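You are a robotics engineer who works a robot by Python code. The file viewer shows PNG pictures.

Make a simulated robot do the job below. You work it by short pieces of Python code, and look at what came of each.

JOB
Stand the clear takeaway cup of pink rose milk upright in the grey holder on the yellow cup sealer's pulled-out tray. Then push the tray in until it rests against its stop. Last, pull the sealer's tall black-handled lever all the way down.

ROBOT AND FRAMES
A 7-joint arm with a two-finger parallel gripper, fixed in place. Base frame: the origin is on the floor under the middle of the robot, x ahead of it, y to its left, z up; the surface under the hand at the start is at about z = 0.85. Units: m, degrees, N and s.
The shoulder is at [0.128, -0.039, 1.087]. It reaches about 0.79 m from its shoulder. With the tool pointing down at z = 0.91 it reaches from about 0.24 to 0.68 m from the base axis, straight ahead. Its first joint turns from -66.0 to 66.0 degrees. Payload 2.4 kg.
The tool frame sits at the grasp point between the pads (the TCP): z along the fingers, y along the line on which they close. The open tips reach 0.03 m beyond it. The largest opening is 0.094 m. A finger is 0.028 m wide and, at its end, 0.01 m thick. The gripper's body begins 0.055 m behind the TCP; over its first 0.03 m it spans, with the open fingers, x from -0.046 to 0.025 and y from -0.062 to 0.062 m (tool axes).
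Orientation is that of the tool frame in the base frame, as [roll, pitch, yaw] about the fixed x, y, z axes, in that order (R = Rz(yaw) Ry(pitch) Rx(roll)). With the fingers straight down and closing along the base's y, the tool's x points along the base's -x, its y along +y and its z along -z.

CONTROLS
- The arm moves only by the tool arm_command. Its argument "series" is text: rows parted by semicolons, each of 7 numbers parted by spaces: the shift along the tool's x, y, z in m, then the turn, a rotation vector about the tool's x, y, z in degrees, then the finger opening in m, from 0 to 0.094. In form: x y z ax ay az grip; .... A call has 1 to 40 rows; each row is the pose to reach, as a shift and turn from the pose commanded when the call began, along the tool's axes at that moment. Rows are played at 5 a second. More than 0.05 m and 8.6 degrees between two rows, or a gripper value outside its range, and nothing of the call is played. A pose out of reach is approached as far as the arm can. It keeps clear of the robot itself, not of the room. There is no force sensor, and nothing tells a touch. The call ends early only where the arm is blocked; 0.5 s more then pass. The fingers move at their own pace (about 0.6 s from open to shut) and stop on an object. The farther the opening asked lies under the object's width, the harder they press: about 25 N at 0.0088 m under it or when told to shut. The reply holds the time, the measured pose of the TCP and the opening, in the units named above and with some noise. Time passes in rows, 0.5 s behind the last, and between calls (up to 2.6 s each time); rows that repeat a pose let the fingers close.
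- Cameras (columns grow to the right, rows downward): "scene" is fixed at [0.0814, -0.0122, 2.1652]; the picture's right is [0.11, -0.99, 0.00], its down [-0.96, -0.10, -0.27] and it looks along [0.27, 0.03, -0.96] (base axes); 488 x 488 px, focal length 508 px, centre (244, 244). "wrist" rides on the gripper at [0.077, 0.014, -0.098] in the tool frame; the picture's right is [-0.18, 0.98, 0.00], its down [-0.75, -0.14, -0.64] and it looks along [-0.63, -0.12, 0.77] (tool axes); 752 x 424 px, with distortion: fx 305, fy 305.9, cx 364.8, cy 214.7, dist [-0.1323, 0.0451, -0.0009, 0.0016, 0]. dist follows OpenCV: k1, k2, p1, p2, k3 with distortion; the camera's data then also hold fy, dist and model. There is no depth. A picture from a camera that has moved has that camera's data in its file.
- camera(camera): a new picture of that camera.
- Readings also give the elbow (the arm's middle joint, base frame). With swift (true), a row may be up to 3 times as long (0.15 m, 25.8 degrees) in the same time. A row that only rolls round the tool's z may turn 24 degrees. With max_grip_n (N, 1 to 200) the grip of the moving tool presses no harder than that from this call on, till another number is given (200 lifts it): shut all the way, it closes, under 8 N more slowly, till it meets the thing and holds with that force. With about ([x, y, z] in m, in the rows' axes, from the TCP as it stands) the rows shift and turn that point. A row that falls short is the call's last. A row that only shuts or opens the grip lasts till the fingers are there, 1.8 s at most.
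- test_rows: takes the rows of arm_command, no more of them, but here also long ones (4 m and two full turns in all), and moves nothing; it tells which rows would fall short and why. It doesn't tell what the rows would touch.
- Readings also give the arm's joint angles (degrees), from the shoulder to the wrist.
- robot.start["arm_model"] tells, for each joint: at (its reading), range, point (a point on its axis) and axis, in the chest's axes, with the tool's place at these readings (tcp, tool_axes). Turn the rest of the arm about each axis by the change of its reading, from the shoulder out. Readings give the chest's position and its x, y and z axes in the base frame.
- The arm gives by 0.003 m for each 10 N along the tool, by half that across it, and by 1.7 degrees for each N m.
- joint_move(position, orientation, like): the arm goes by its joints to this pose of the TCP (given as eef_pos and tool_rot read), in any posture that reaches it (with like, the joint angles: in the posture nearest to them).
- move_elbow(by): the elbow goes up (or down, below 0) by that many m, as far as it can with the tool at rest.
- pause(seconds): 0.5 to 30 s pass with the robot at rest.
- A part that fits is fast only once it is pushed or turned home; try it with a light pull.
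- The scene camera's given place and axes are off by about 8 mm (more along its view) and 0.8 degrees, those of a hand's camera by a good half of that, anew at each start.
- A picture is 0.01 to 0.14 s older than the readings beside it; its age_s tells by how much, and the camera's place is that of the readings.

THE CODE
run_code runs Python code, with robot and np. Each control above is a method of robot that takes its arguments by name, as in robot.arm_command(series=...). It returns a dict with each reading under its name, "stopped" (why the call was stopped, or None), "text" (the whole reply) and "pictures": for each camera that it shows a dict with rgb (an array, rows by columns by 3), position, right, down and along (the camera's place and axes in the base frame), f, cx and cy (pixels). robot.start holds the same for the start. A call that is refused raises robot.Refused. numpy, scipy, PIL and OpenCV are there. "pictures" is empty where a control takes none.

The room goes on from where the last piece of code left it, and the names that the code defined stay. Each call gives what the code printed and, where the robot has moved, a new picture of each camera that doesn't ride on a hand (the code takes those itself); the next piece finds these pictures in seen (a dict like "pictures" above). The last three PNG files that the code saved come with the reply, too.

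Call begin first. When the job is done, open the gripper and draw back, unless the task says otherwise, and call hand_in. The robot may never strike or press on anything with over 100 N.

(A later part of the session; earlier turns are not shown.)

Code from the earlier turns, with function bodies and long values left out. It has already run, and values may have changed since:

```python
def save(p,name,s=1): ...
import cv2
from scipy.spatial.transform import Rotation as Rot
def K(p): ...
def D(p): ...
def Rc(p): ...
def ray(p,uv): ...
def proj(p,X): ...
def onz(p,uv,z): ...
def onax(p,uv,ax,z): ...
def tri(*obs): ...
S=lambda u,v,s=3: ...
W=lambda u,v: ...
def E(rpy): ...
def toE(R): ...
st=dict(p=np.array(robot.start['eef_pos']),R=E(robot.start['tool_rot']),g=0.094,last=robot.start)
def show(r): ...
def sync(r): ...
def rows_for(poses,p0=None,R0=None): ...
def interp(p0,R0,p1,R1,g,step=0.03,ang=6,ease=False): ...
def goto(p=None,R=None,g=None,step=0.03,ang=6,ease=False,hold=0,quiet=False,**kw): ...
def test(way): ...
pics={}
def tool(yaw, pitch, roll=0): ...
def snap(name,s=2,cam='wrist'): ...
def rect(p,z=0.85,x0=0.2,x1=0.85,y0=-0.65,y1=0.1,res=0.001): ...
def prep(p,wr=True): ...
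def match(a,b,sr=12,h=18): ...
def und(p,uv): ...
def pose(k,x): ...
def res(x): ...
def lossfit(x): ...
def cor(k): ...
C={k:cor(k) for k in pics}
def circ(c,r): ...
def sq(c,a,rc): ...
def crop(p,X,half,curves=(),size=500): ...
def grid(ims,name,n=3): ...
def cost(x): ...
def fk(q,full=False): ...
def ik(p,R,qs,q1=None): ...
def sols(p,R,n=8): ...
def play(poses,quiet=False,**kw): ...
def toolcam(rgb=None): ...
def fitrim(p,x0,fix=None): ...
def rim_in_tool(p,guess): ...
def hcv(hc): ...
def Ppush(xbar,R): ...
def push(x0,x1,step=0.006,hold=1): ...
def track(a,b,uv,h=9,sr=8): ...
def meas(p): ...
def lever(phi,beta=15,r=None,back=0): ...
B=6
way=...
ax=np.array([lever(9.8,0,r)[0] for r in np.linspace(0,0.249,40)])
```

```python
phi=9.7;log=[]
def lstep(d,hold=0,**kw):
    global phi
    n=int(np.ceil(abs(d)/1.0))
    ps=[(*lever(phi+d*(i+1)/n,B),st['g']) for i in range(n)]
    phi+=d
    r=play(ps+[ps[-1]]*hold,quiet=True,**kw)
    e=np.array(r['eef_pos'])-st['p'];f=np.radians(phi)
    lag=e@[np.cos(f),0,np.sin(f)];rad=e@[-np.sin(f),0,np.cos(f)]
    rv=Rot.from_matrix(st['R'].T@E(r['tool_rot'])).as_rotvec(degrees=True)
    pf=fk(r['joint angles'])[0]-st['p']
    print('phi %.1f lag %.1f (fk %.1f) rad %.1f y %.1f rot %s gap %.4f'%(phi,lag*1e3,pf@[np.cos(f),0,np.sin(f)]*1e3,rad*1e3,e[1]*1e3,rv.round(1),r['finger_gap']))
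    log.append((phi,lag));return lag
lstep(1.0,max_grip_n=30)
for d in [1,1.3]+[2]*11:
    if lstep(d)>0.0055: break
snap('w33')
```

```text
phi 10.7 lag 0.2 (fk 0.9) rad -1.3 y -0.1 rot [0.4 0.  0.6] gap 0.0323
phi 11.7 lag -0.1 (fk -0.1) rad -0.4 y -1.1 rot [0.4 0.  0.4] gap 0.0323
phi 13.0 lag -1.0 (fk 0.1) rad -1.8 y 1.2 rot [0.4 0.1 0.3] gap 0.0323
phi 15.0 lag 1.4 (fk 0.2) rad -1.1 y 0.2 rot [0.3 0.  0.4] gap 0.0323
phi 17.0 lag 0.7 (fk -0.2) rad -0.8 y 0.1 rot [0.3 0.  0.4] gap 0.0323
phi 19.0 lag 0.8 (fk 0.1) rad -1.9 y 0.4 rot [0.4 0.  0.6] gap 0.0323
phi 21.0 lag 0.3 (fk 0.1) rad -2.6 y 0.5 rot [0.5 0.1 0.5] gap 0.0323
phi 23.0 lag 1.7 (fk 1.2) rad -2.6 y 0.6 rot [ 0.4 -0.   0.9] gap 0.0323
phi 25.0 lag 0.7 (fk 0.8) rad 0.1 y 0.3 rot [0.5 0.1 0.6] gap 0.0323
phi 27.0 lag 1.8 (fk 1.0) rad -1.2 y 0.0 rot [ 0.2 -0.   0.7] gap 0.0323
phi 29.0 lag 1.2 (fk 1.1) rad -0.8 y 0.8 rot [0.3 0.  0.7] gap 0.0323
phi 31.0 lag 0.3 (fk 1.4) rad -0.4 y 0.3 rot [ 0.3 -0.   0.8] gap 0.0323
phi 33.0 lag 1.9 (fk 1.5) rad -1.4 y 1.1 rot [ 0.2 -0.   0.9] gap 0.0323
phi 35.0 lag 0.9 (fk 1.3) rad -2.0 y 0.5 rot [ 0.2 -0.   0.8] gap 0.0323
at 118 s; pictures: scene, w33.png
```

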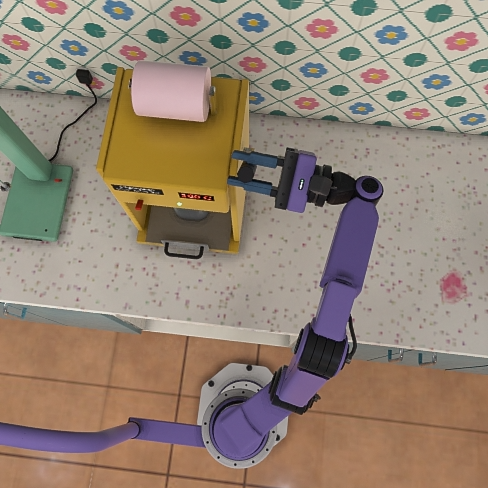

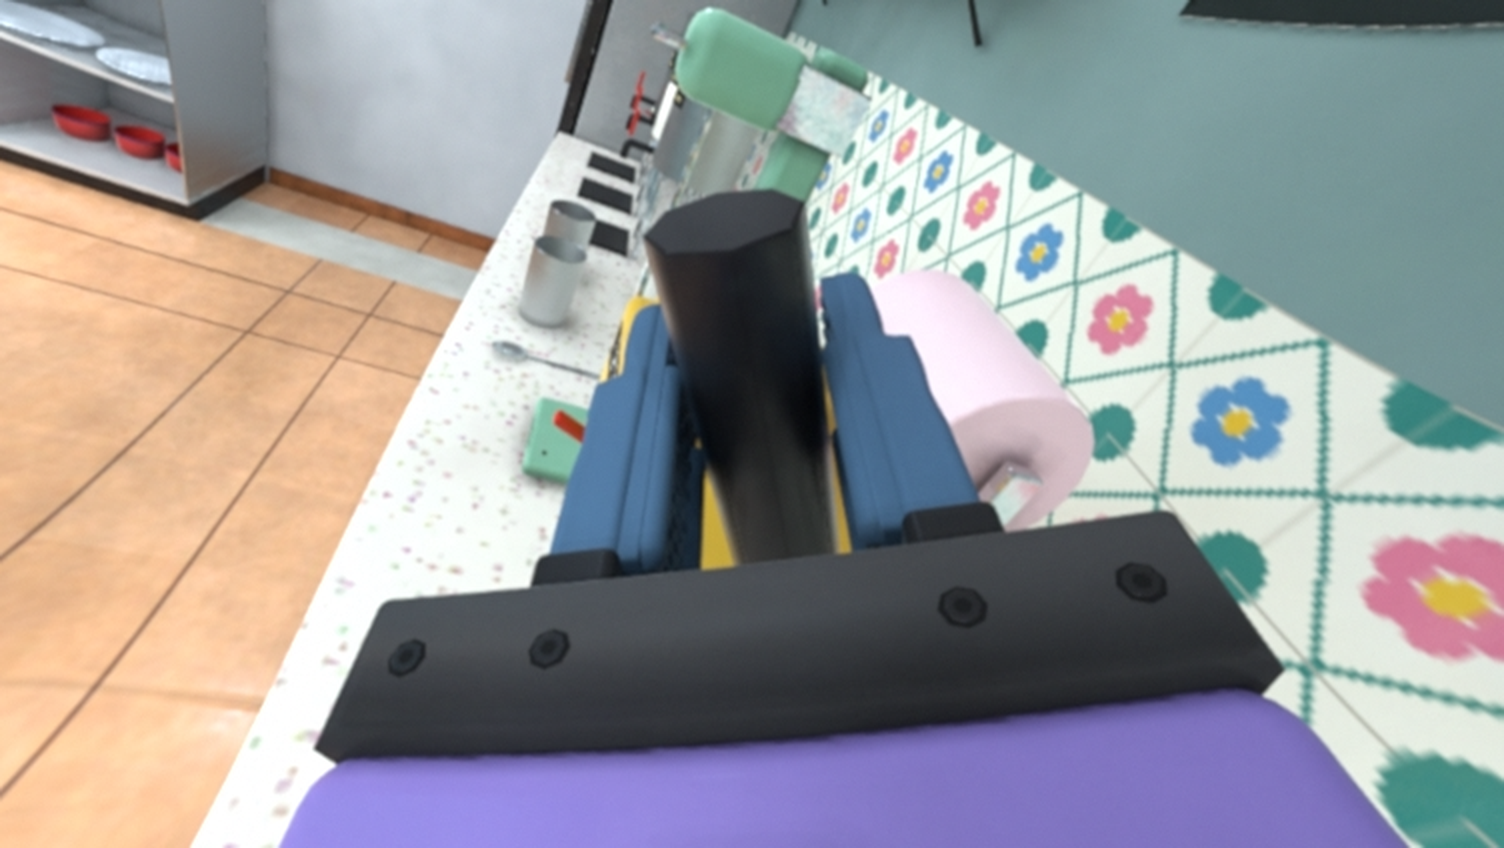

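```python
while phi<75:
    if lstep(1.5)>0.005: break
snap('w34')
```

```text
phi 36.5 lag 1.6 (fk 1.1) rad -0.9 y 0.5 rot [ 0.2 -0.   0.8] gap 0.0323
phi 38.0 lag 1.8 (fk 1.8) rad -1.8 y 1.3 rot [0.3 0.  0.9] gap 0.0323
phi 39.5 lag 2.5 (fk 2.1) rad -1.0 y -0.4 rot [ 0.1 -0.1  1. ] gap 0.0323
phi 41.0 lag 1.6 (fk 1.7) rad -0.3 y -0.1 rot [0.3 0.1 0.7] gap 0.0323
phi 42.5 lag 1.4 (fk 1.3) rad -1.5 y 0.3 rot [ 0.1 -0.1  0.7] gap 0.0323
phi 44.0 lag 1.2 (fk 1.4) rad -1.2 y -0.3 rot [0.2 0.1 0.8] gap 0.0323
phi 45.5 lag 2.2 (fk 1.4) rad -1.2 y 0.4 rot [0.2 0.  1. ] gap 0.0323
phi 47.0 lag 2.3 (fk 1.7) rad -1.5 y 0.5 rot [ 0.2 -0.   1. ] gap 0.0323
phi 48.5 lag 2.0 (fk 1.6) rad 0.4 y -1.3 rot [ 0.1 -0.1  0.9] gap 0.0323
phi 50.0 lag 1.6 (fk 1.1) rad -1.1 y 0.4 rot [ 0.2 -0.   0.8] gap 0.0323
phi 51.5 lag 0.1 (fk 1.0) rad -0.8 y 1.2 rot [ 0.1 -0.1  0.8] gap 0.0323
phi 53.0 lag 1.4 (fk 1.5) rad -1.1 y 0.9 rot [ 0.1 -0.1  1. ] gap 0.0323
phi 54.5 lag 0.5 (fk 0.5) rad -2.7 y 0.4 rot [0.2 0.  0.7] gap 0.0323
phi 56.0 lag 0.0 (fk 0.4) rad -0.2 y -0.6 rot [ 0.1 -0.1  0.7] gap 0.0323
phi 57.5 lag 1.3 (fk 1.0) rad -0.0 y 0.7 rot [ 0.1 -0.1  0.8] gap 0.0323
phi 59.0 lag 0.7 (fk 0.6) rad -1.1 y 1.6 rot [-0.1 -0.2  0.7] gap 0.0323
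phi 60.5 lag 0.6 (fk 1.0) rad -0.8 y -0.1 rot [-0.1 -0.3  0.8] gap 0.0323
phi 62.0 lag 1.1 (fk 0.6) rad -1.2 y -0.4 rot [-0.  -0.2  0.8] gap 0.0323
phi 63.5 lag 1.5 (fk 1.8) rad -1.4 y -0.1 rot [-0.  -0.2  1.1] gap 0.0323
phi 65.0 lag 0.5 (fk 1.0) rad -0.2 y 0.9 rot [-0.  -0.2  0.9] gap 0.0323
phi 66.5 lag 1.2 (fk 0.8) rad -0.2 y -0.1 rot [-0.  -0.2  0.9] gap 0.0323
phi 68.0 lag -0.2 (fk 0.7) rad 0.1 y -0.1 rot [-0.2 -0.4  0.8] gap 0.0323
phi 69.5 lag 1.5 (fk 1.8) rad -0.5 y 1.0 rot [-0.  -0.2  1.1] gap 0.0323
phi 71.0 lag 1.9 (fk 1.3) rad -0.3 y 0.7 rot [-0.2 -0.3  0.9] gap 0.0323
phi 72.5 lag 0.0 (fk 0.1) rad -1.2 y 0.9 rot [-0.1 -0.1  0.8] gap 0.0323
phi 74.0 lag 1.4 (fk 0.3) rad -1.1 y -1.0 rot [-0.1 -0.1  0.6] gap 0.0323
phi 75.5 lag 0.8 (fk 0.7) rad -0.3 y 0.1 rot [-0.2 -0.2  0.8] gap 0.0323
at 137 s; pictures: scene, w34.png
```

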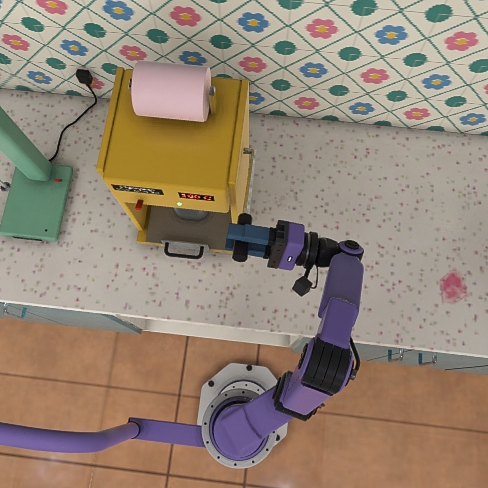

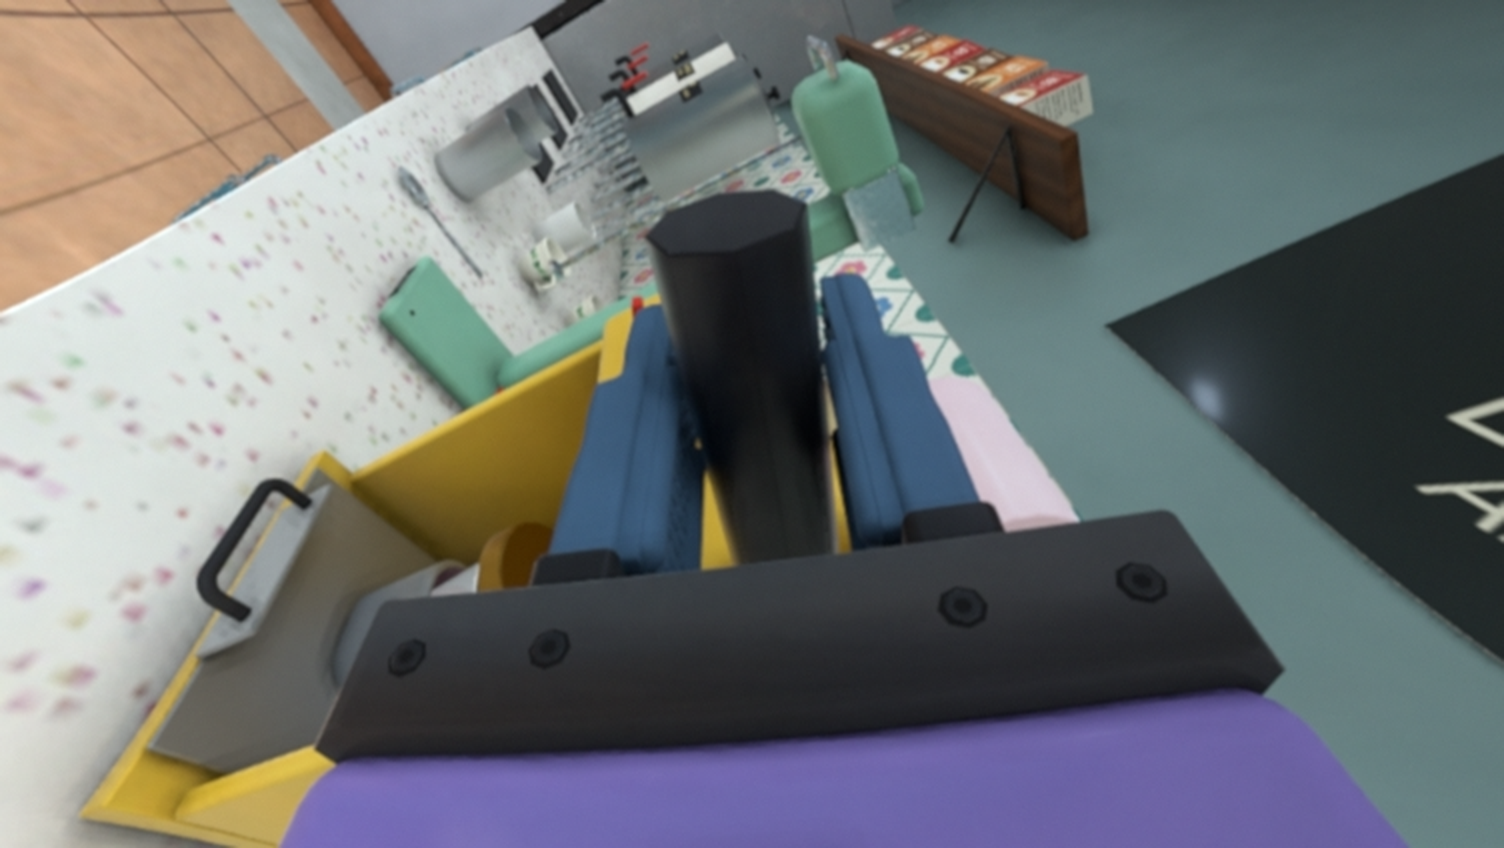

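```python
while phi<100:
    if lstep(1.0)>0.0045: break
snap('w35');C['w35']=cor('w35');C['w34']=cor('w34')
cv=[circ([0.542,0.19,1.018],0.047)[::3],circ([0.542,0.19,1.018],0.054)[::3],circ([0.542,0.19,1.036],0.054)[::3]]
grid([crop(C[k],[0.52,0.2,1.02],60,cv,700) for k in ['w34','w35']],'press.png',2)
```

```text
phi 76.5 lag 1.4 (fk 0.8) rad 0.4 y 0.3 rot [-0.1 -0.1  0.9] gap 0.0323
phi 77.5 lag 1.6 (fk 1.3) rad -0.7 y -0.1 rot [-0.2 -0.   1. ] gap 0.0323
phi 78.5 lag 0.3 (fk 1.1) rad 1.2 y 0.4 rot [-0.1  0.   0.9] gap 0.0323
phi 79.5 lag 2.4 (fk 1.1) rad -0.6 y 0.6 rot [-0.2 -0.   1.1] gap 0.0323
phi 80.5 lag 2.1 (fk 1.6) rad 1.1 y 1.8 rot [-0.1 -0.2  1.1] gap 0.0323
phi 81.5 lag 0.2 (fk 1.0) rad 1.0 y -0.4 rot [-0.2 -0.2  1. ] gap 0.0323
phi 82.5 lag 0.4 (fk 0.7) rad -1.8 y 0.4 rot [-0.2 -0.1  0.9] gap 0.0323
phi 83.5 lag 2.0 (fk 0.8) rad -0.8 y 0.3 rot [-0.2 -0.2  0.9] gap 0.0323
phi 84.5 lag 2.1 (fk 2.9) rad -0.9 y 2.0 rot [-0.7 -0.2  0.9] gap 0.0328
phi 85.5 lag 2.2 (fk 2.2) rad 0.1 y 0.8 rot [-0.6  0.2  0.3] gap 0.0327
phi 86.5 lag 3.1 (fk 2.6) rad -0.8 y 0.2 rot [-0.3  0.2  0.7] gap 0.0327
phi 87.5 lag 6.1 (fk 5.3) rad -0.6 y -0.2 rot [-0.5  0.1  1.3] gap 0.0327
at 143 s; pictures: scene, w35.png, press.png
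```

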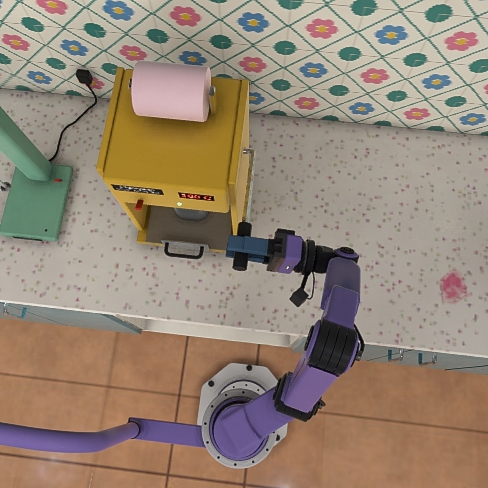

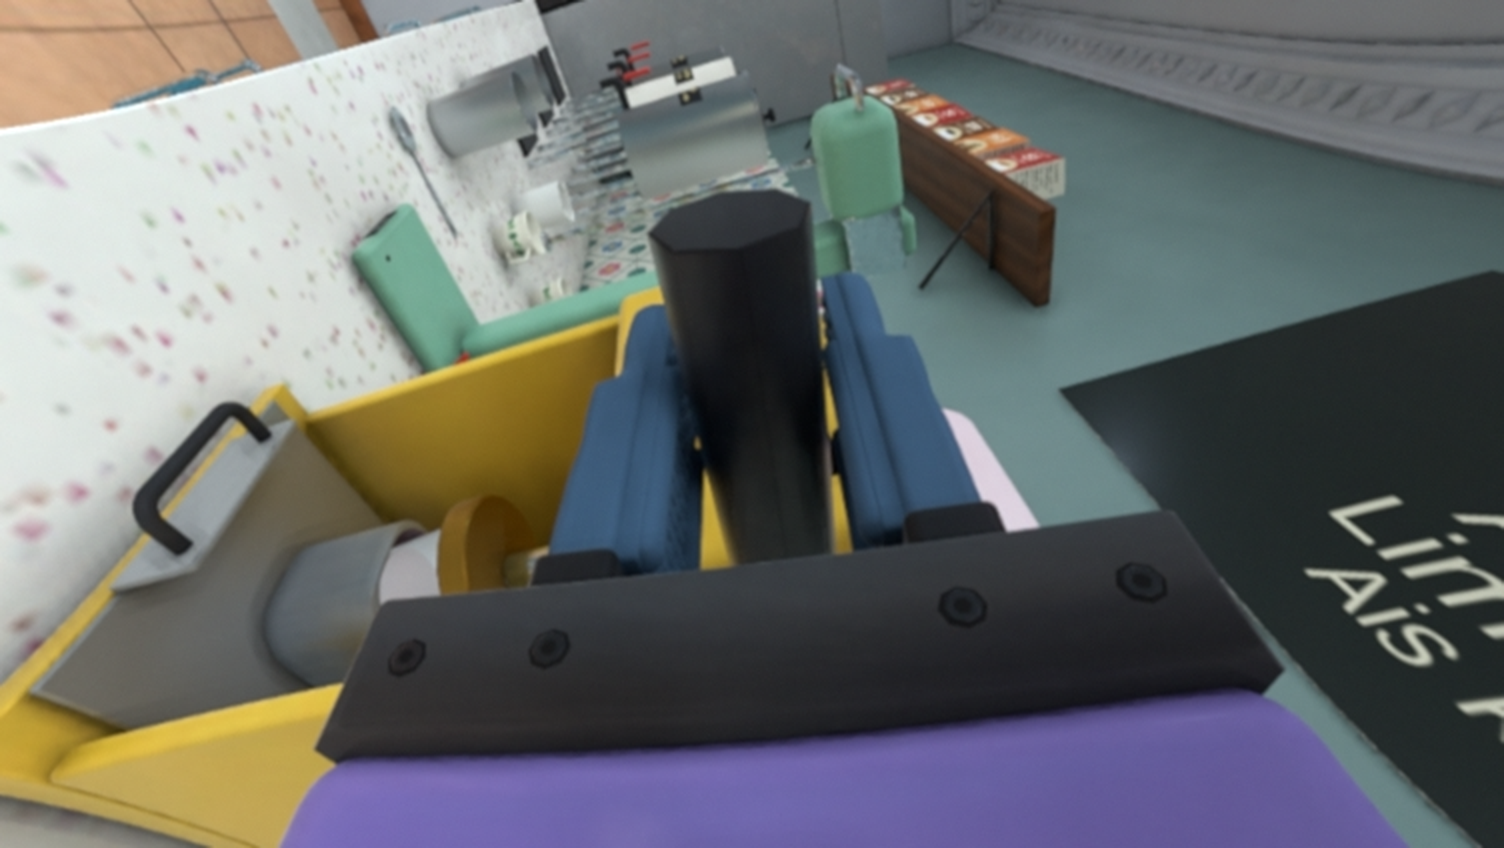

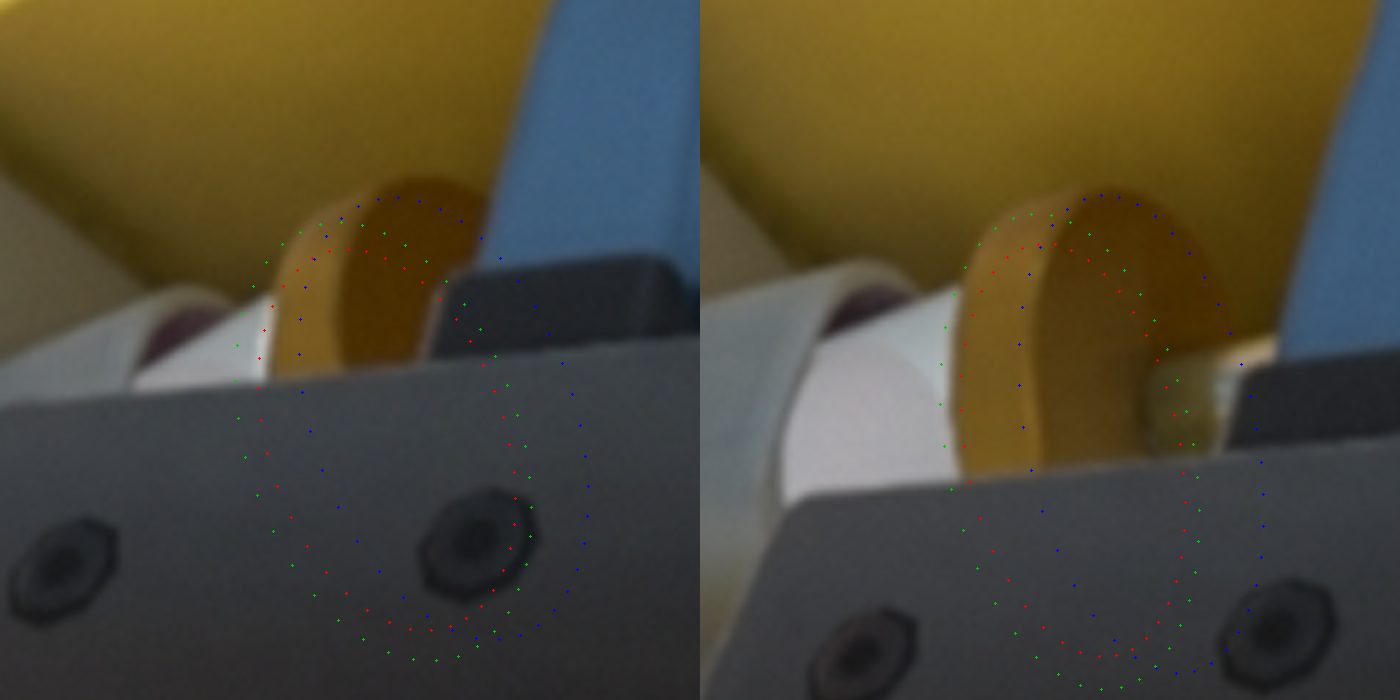

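```python
a=pics['s26'];b=seen['scene'];pics['s35']=b
for nm,uv_ in dict(rollTL=(136,66),rollBR=(205,119),backL=(120,70),backR=(246,82),frontL=(100,170),label=(137,189),baseL=(139,238),mixer=(58,180),plug=(84,76)).items():
    print(nm,track(a,b,uv_,6,4)-uv_)
def big(p): return cv2.resize(p['rgb'][50:270,80:290],None,fx=3.5,fy=3.5,interpolation=cv2.INTER_CUBIC)
grid([big(a),big(b)],'cmp.png',2)
```

```text
rollTL [0. 0.]
rollBR [0. 0.]
backL [0. 0.]
backR [0. 0.]
frontL [0. 0.]
label [0. 0.]
baseL [0. 0.]
mixer [0. 0.]
plug [0. 0.]
at 143 s; pictures: cmp.png
```

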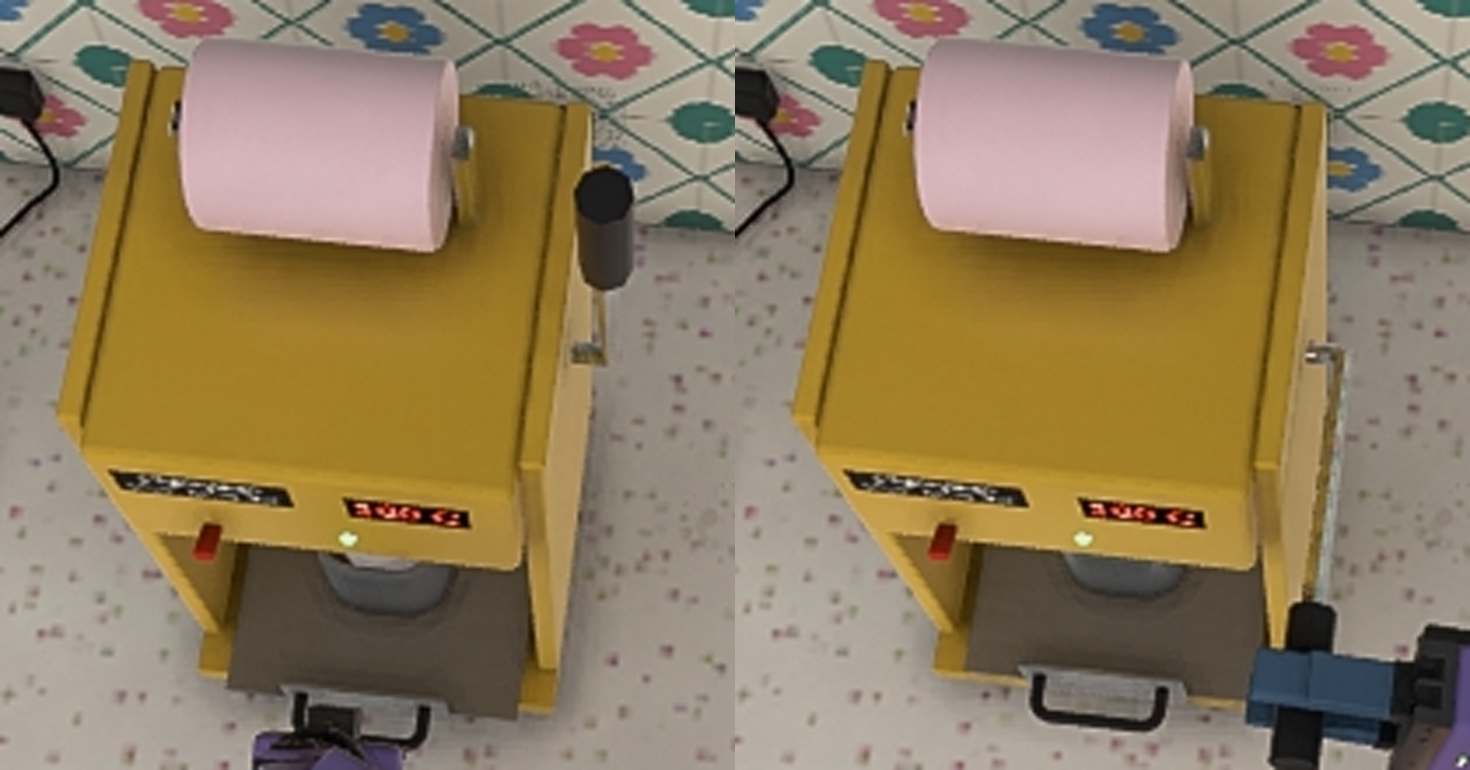

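```python
lstep(0.6,hold=3)
p=snap('w36');C['w36']=cor('w36');q=snap('s36',3,'scene')
a=pics['w35']
for nm,uv_ in dict(plate=W(480,503),holder=W(405,525),trayhandle=W(180,545),levertop=W(728,195)).items(): print(nm,track(a,p,uv_,8,6)-uv_)
def lever_angle(p):
    return None
lstep(-0.8);lstep(-0.8);lstep(-0.7)
p=snap('w37')
for nm,uv_ in dict(plate=W(480,503),holder=W(405,525),trayhandle=W(180,545),levertop=W(728,195)).items(): print(nm,track(a,p,uv_,8,8)-uv_)
```

```text
phi 88.1 lag 8.2 (fk 7.2) rad -1.0 y -0.2 rot [-0.5  0.1  0.9] gap 0.0330
plate [-3.75 -1.25]
holder [-4.  -1.5]
trayhandle [-5.5  -2.75]
levertop [ 5.5  -1.25]
phi 87.3 lag 5.4 (fk 4.7) rad -0.9 y -0.2 rot [-0.5  0.2  0.1] gap 0.0330
phi 86.5 lag 2.8 (fk 2.4) rad -0.5 y 0.2 rot [-0.7  0.1 -0.1] gap 0.0330
phi 85.8 lag 2.7 (fk 2.7) rad -0.5 y 0.0 rot [-0.5  0.1  0.2] gap 0.0328
plate [-1.    0.75]
holder [-1.  1.]
trayhandle [-1.25  1.75]
levertop [-0.25 -0.25]
at 146 s; pictures: scene, w36.png, s36.png, w37.png
```

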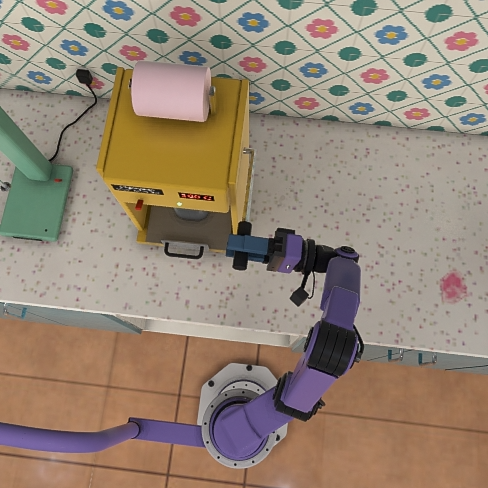

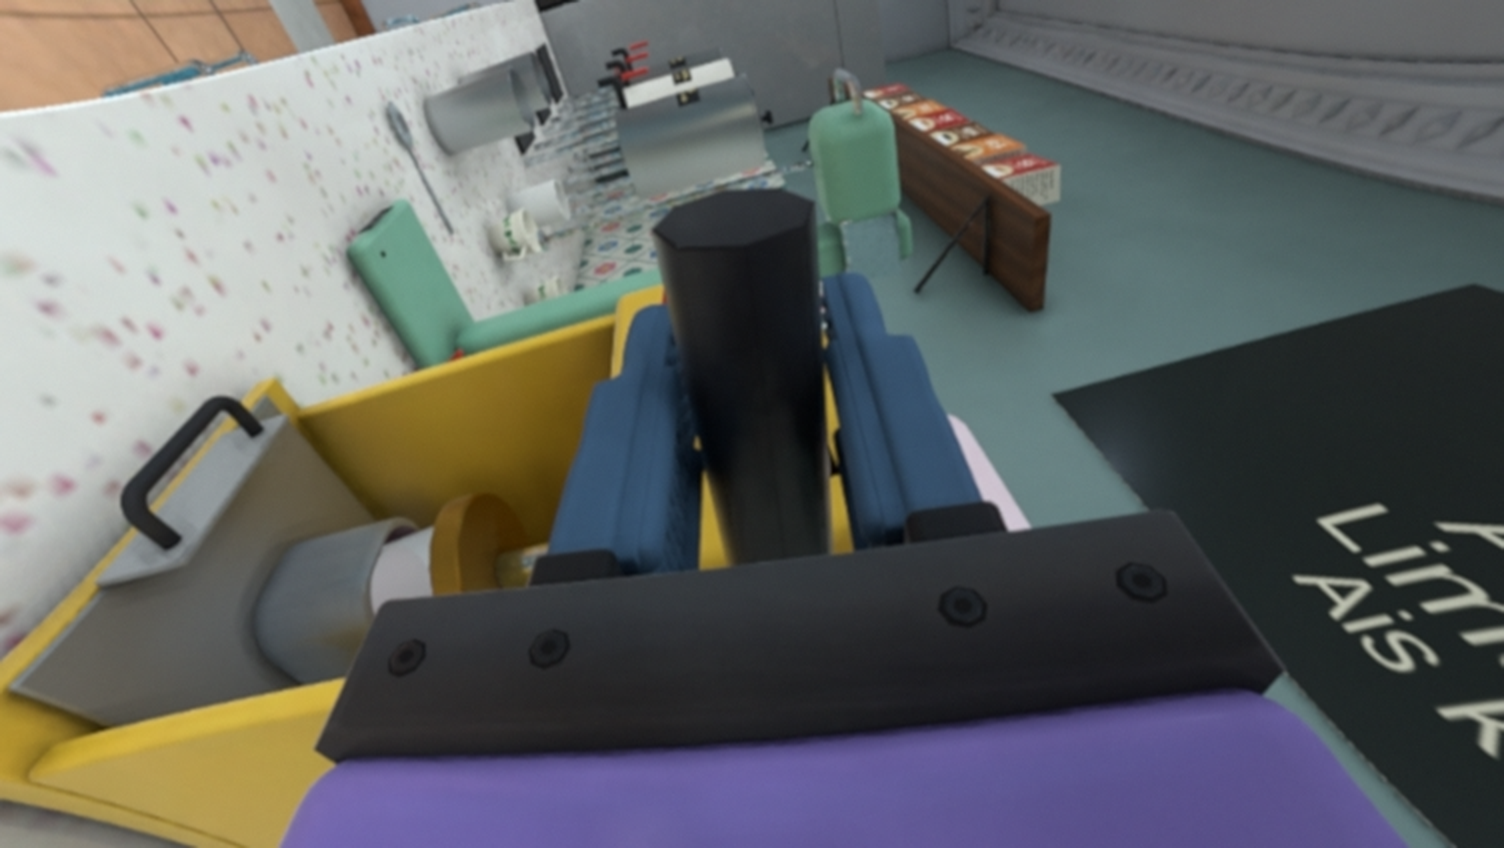

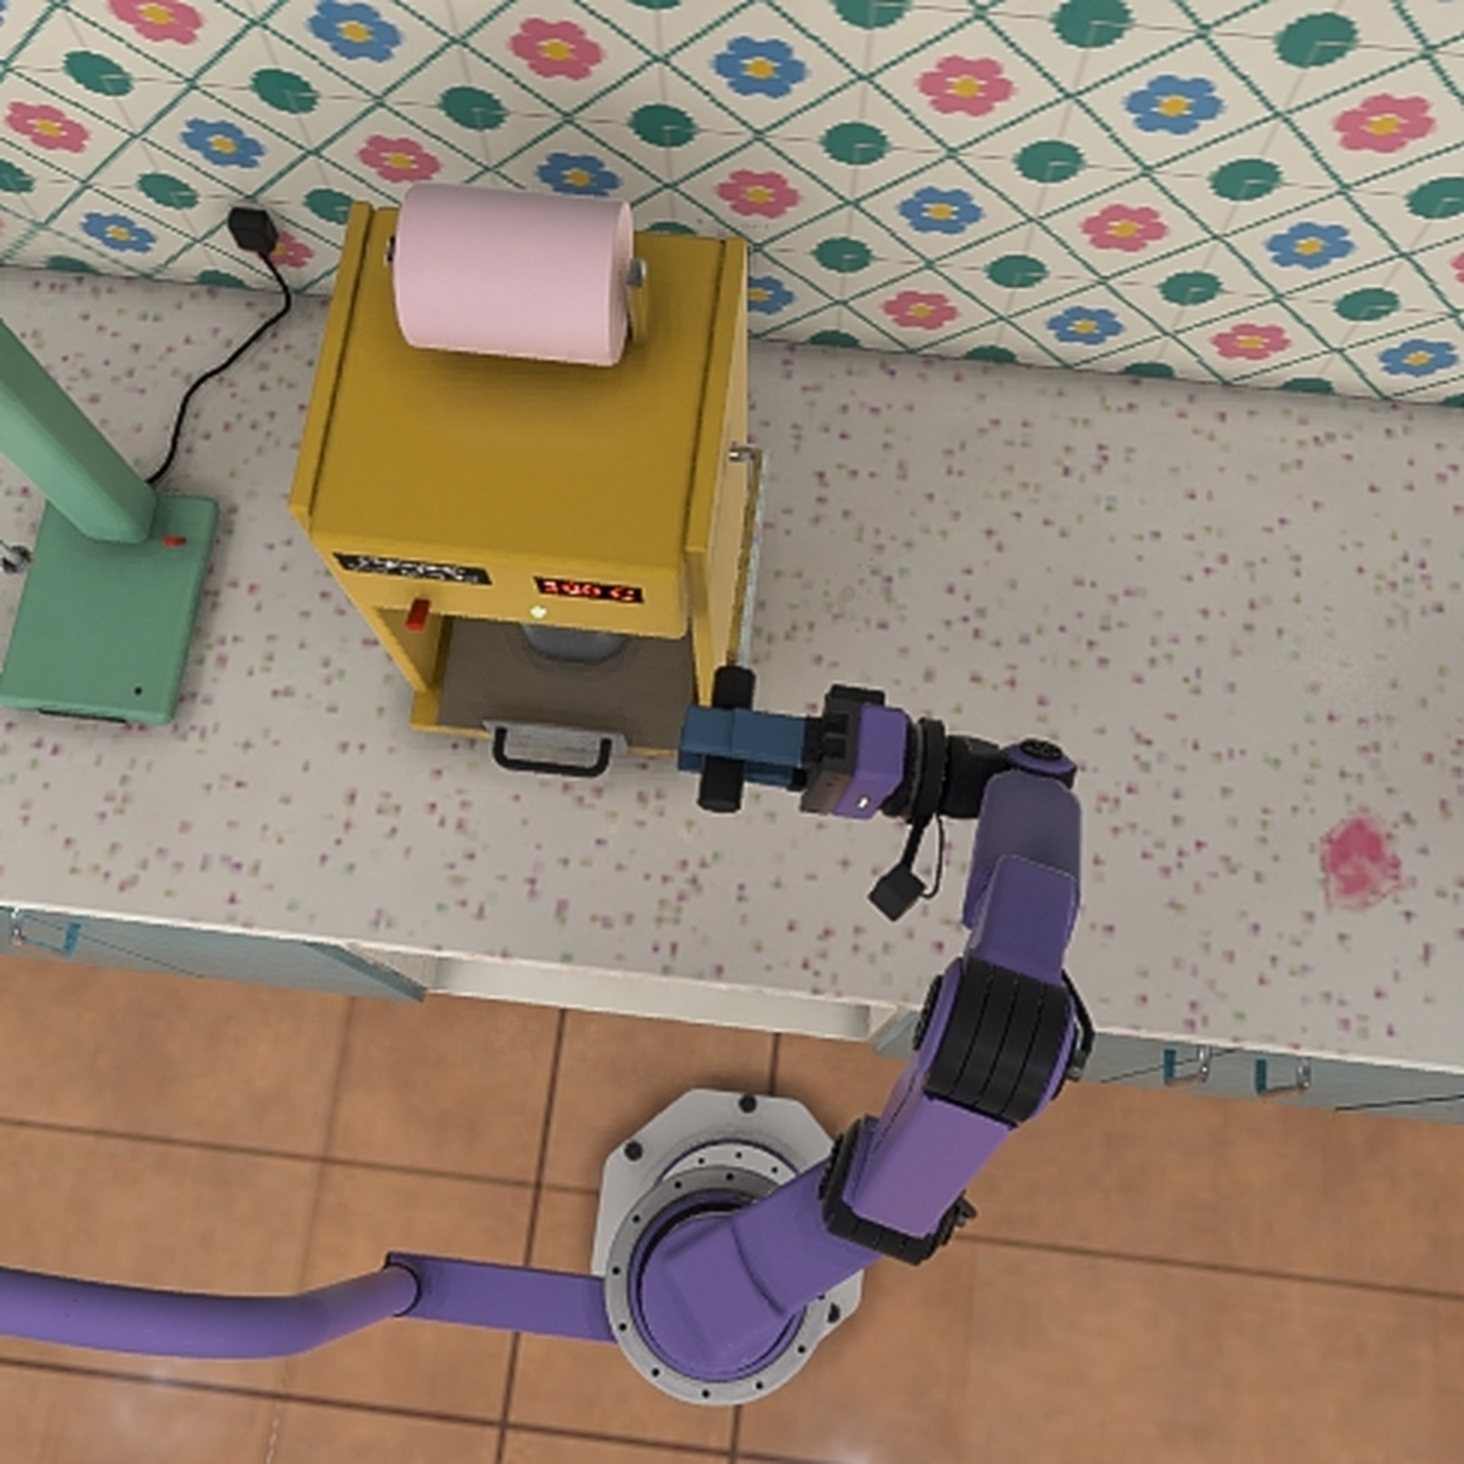

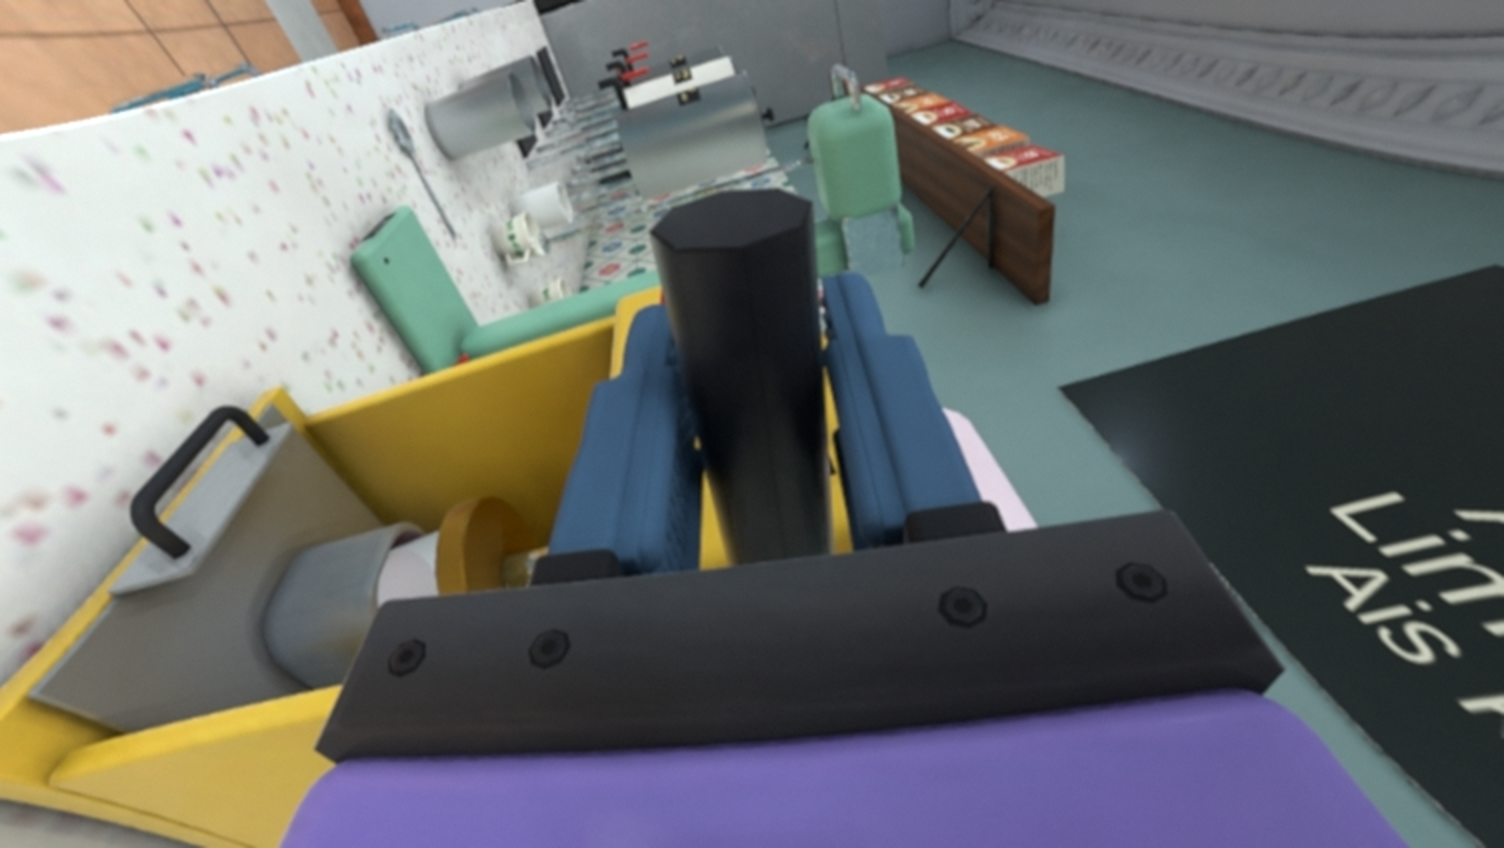

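```python
lstep(-0.5)
goto(g=0.055,hold=4)
show(robot.pause(seconds=1.0))
p=snap('w38')
for nm,uv_ in dict(plate=W(480,503),holder=W(405,525),trayhandle=W(180,545)).items(): print(nm,track(pics['w35'],p,uv_,8,14)-uv_)
```

```text
phi 85.3 lag 3.1 (fk 2.5) rad -0.3 y -0.5 rot [-0.6 -0.   0.1] gap 0.0328
t 148.0 pos [0.3391, 0.0285, 1.2319] rot [83.8, -4.6, 179.8] gap 0.0554 q [52.8, -39.1, 9.4, 131.7, 83.7, 103.0, -46.4] elb [0.1532, -0.1243, 1.4031] stopped None
   err [0.0004 0.     0.0022] ang 0.31
t 149.0 pos [0.3391, 0.0285, 1.2319] rot [83.8, -4.6, 179.8] gap 0.0554 q [52.8, -39.1, 9.4, 131.7, 83.7, 103.0, -46.4] elb [0.1532, -0.1243, 1.4031] stopped None
plate [-0.25 -1.  ]
holder [ 0.25 -0.75]
trayhandle [1.5 0. ]
at 149 s; pictures: scene, w38.png
```

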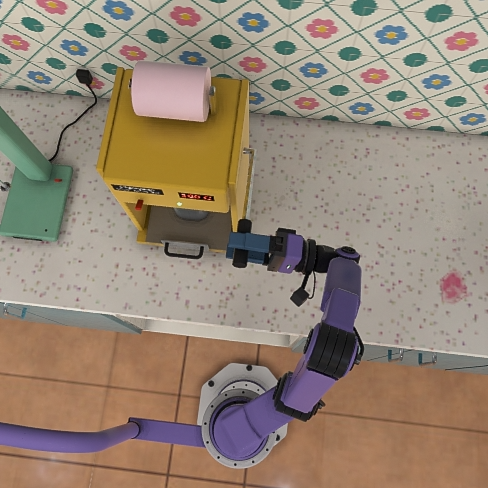

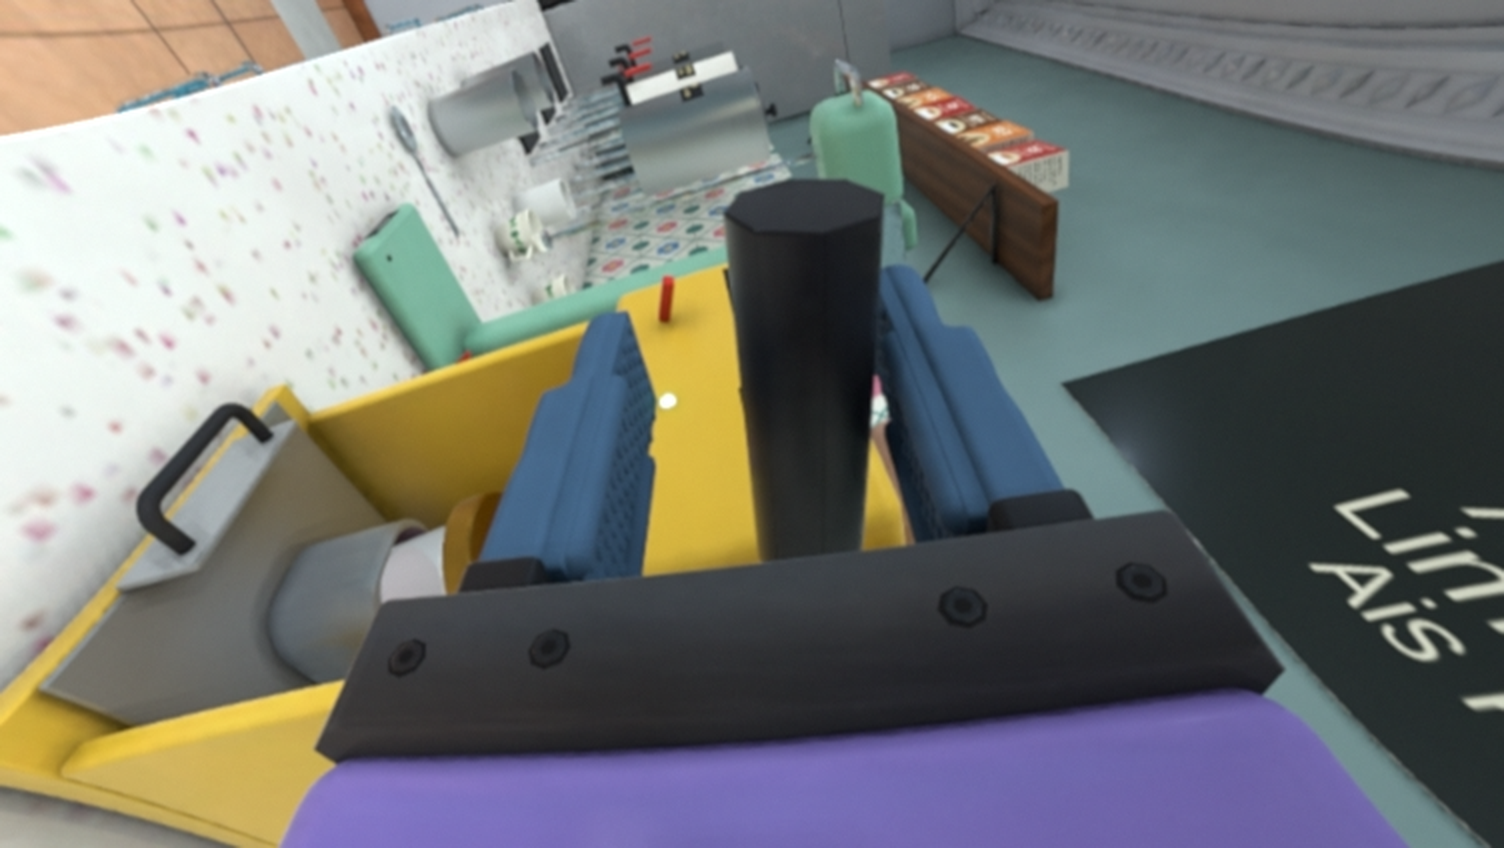

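```python
def larc(to,step=2.0):
    global phi
    n=int(np.ceil(1.5*abs(to-phi)/step));ts=np.arange(1,n+1)/n;ts=ts*ts*(3-2*ts)
    ps=[(*lever(phi+(to-phi)*t,B),st['g']) for t in ts];phi=to
    return play(ps+[ps[-1]])
larc(68)
p=snap('w39')
larc(45)
p=snap('w40')
```

```text
t 151.9 pos [0.3541, 0.0257, 1.2933] rot [84.0, -21.7, 180.0] gap 0.0553 q [50.5, -36.2, 1.9, 124.1, 87.5, 103.0, -13.7] elb [0.1199, -0.1146, 1.4096] stopped None
   err [ 0.0008 -0.0028  0.0021] ang 0.30
t 156.4 pos [0.3995, 0.0271, 1.3612] rot [83.6, -45.1, -179.6] gap 0.0554 q [48.8, -35.6, 3.2, 106.1, 91.4, 99.9, 26.5] elb [0.1308, -0.1106, 1.4103] stopped None
   err [-0.     -0.0014  0.0002] ang 0.32
at 156 s; pictures: scene, w39.png, w40.png
```

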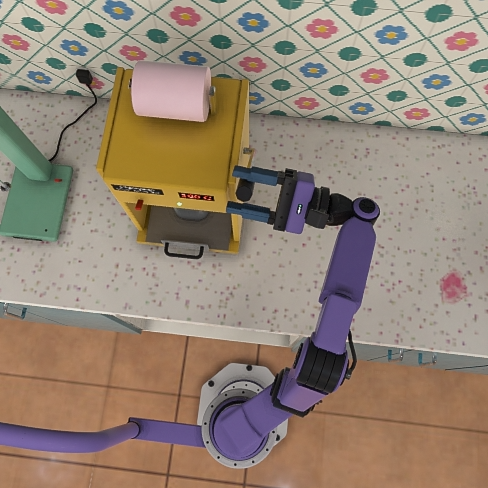

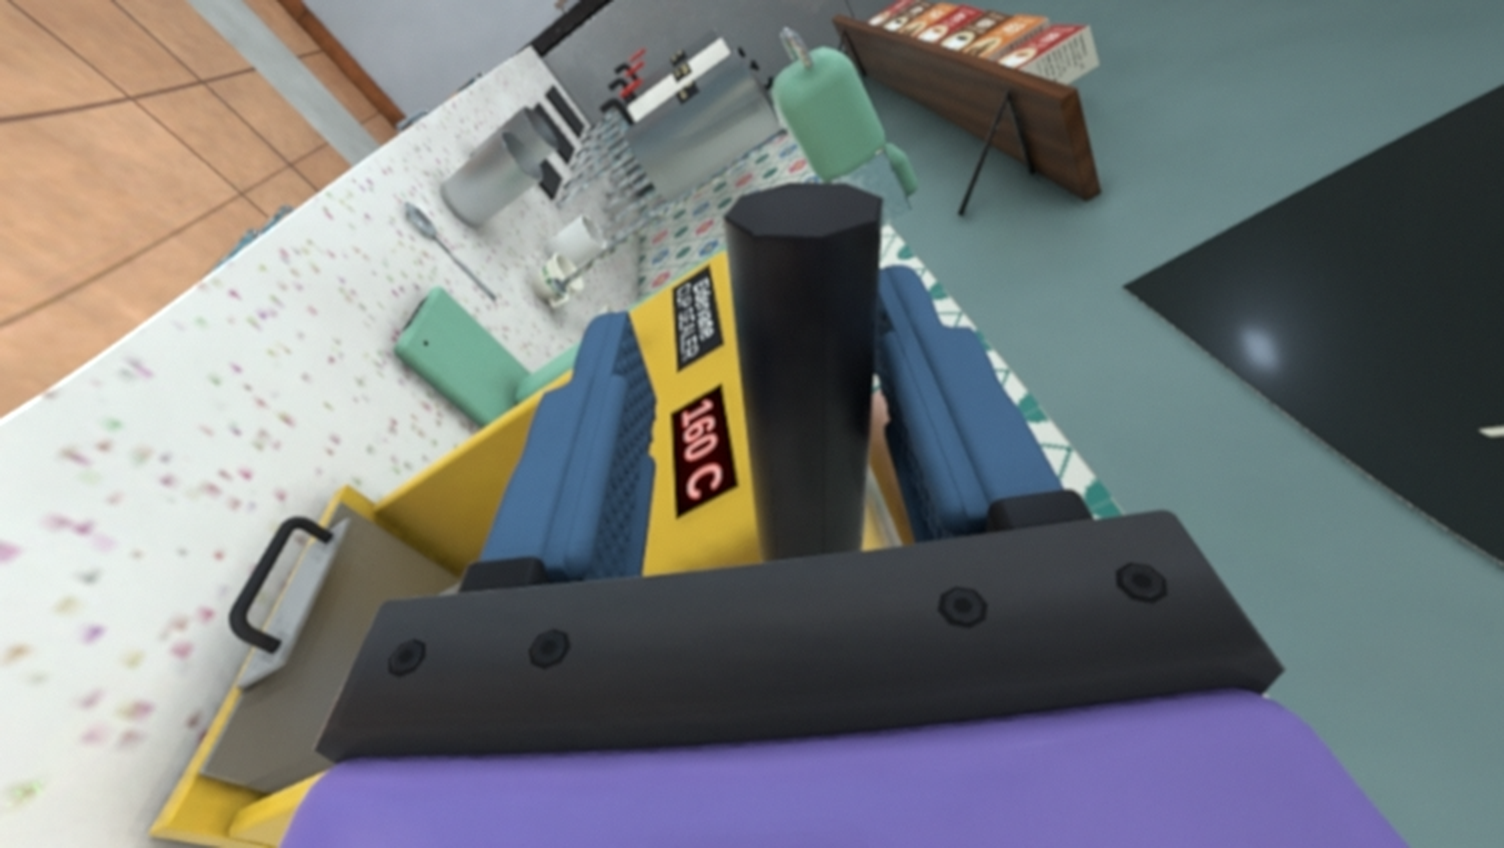

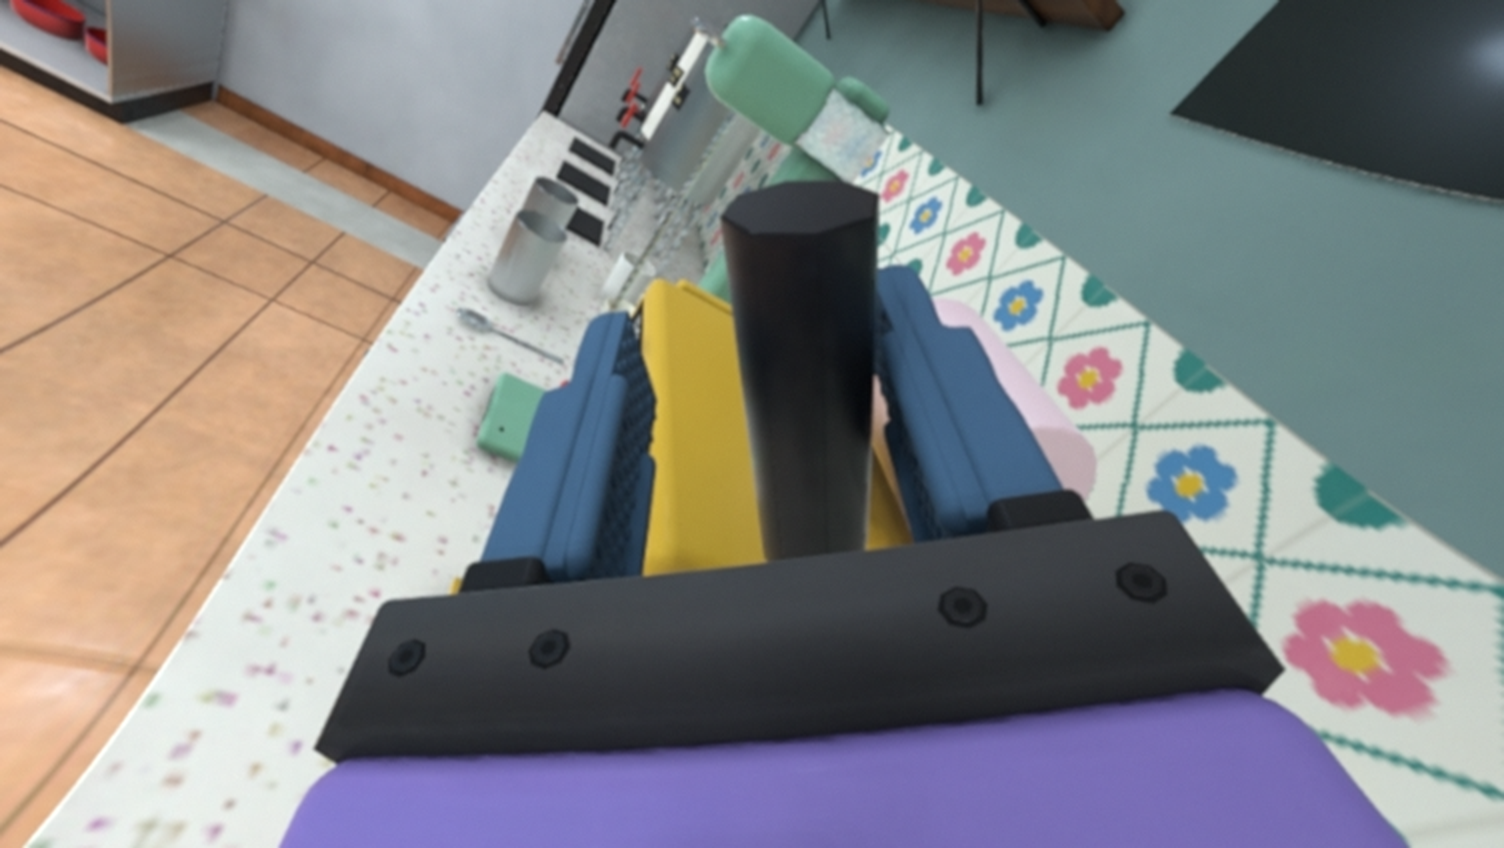

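```python
larc(10.0)
goto(g=0.094,hold=3)
snap('w41')
goto(*lever(10,B,back=0.10),step=0.02)
w2=[([0.45,-0.09,1.38],tool(85,10,0)),([0.36,-0.09,1.25],tool(85,50,0)),([0.31,-0.02,1.17],tool(85,90,0)),([0.28,0.10,1.13],tool(0,85,180)),([0.35,0.16,1.09],tool(10,55,180))]
test(w2)
```

```text
t 162.0 pos [0.5113, 0.0279, 1.4185] rot [83.7, -80.2, -179.6] gap 0.0549 q [38.4, -25.7, 20.8, 67.9, 91.2, 96.8, 81.6] elb [0.2327, -0.108, 1.3808] stopped None
   err [-0.0002 -0.0006 -0.0008] ang 0.23
t 163.4 pos [0.5113, 0.0279, 1.4185] rot [83.7, -80.2, -179.6] gap 0.0937 q [38.4, -25.8, 20.8, 67.9, 91.2, 96.8, 81.6] elb [0.2327, -0.108, 1.3808] stopped None
   err [-0.0002 -0.0006 -0.0008] ang 0.23
t 165.0 pos [0.4996, -0.0711, 1.4176] rot [83.7, -80.2, -179.6] gap 0.0937 q [43.9, -19.2, 27.0, 58.6, 92.6, 108.8, 85.3] elb [0.2359, -0.1568, 1.3654] stopped None
   err [-0.0016 -0.0001  0.0001] ang 0.23
11 rows: every row is in reach
at 165 s; pictures: scene, w41.png
```

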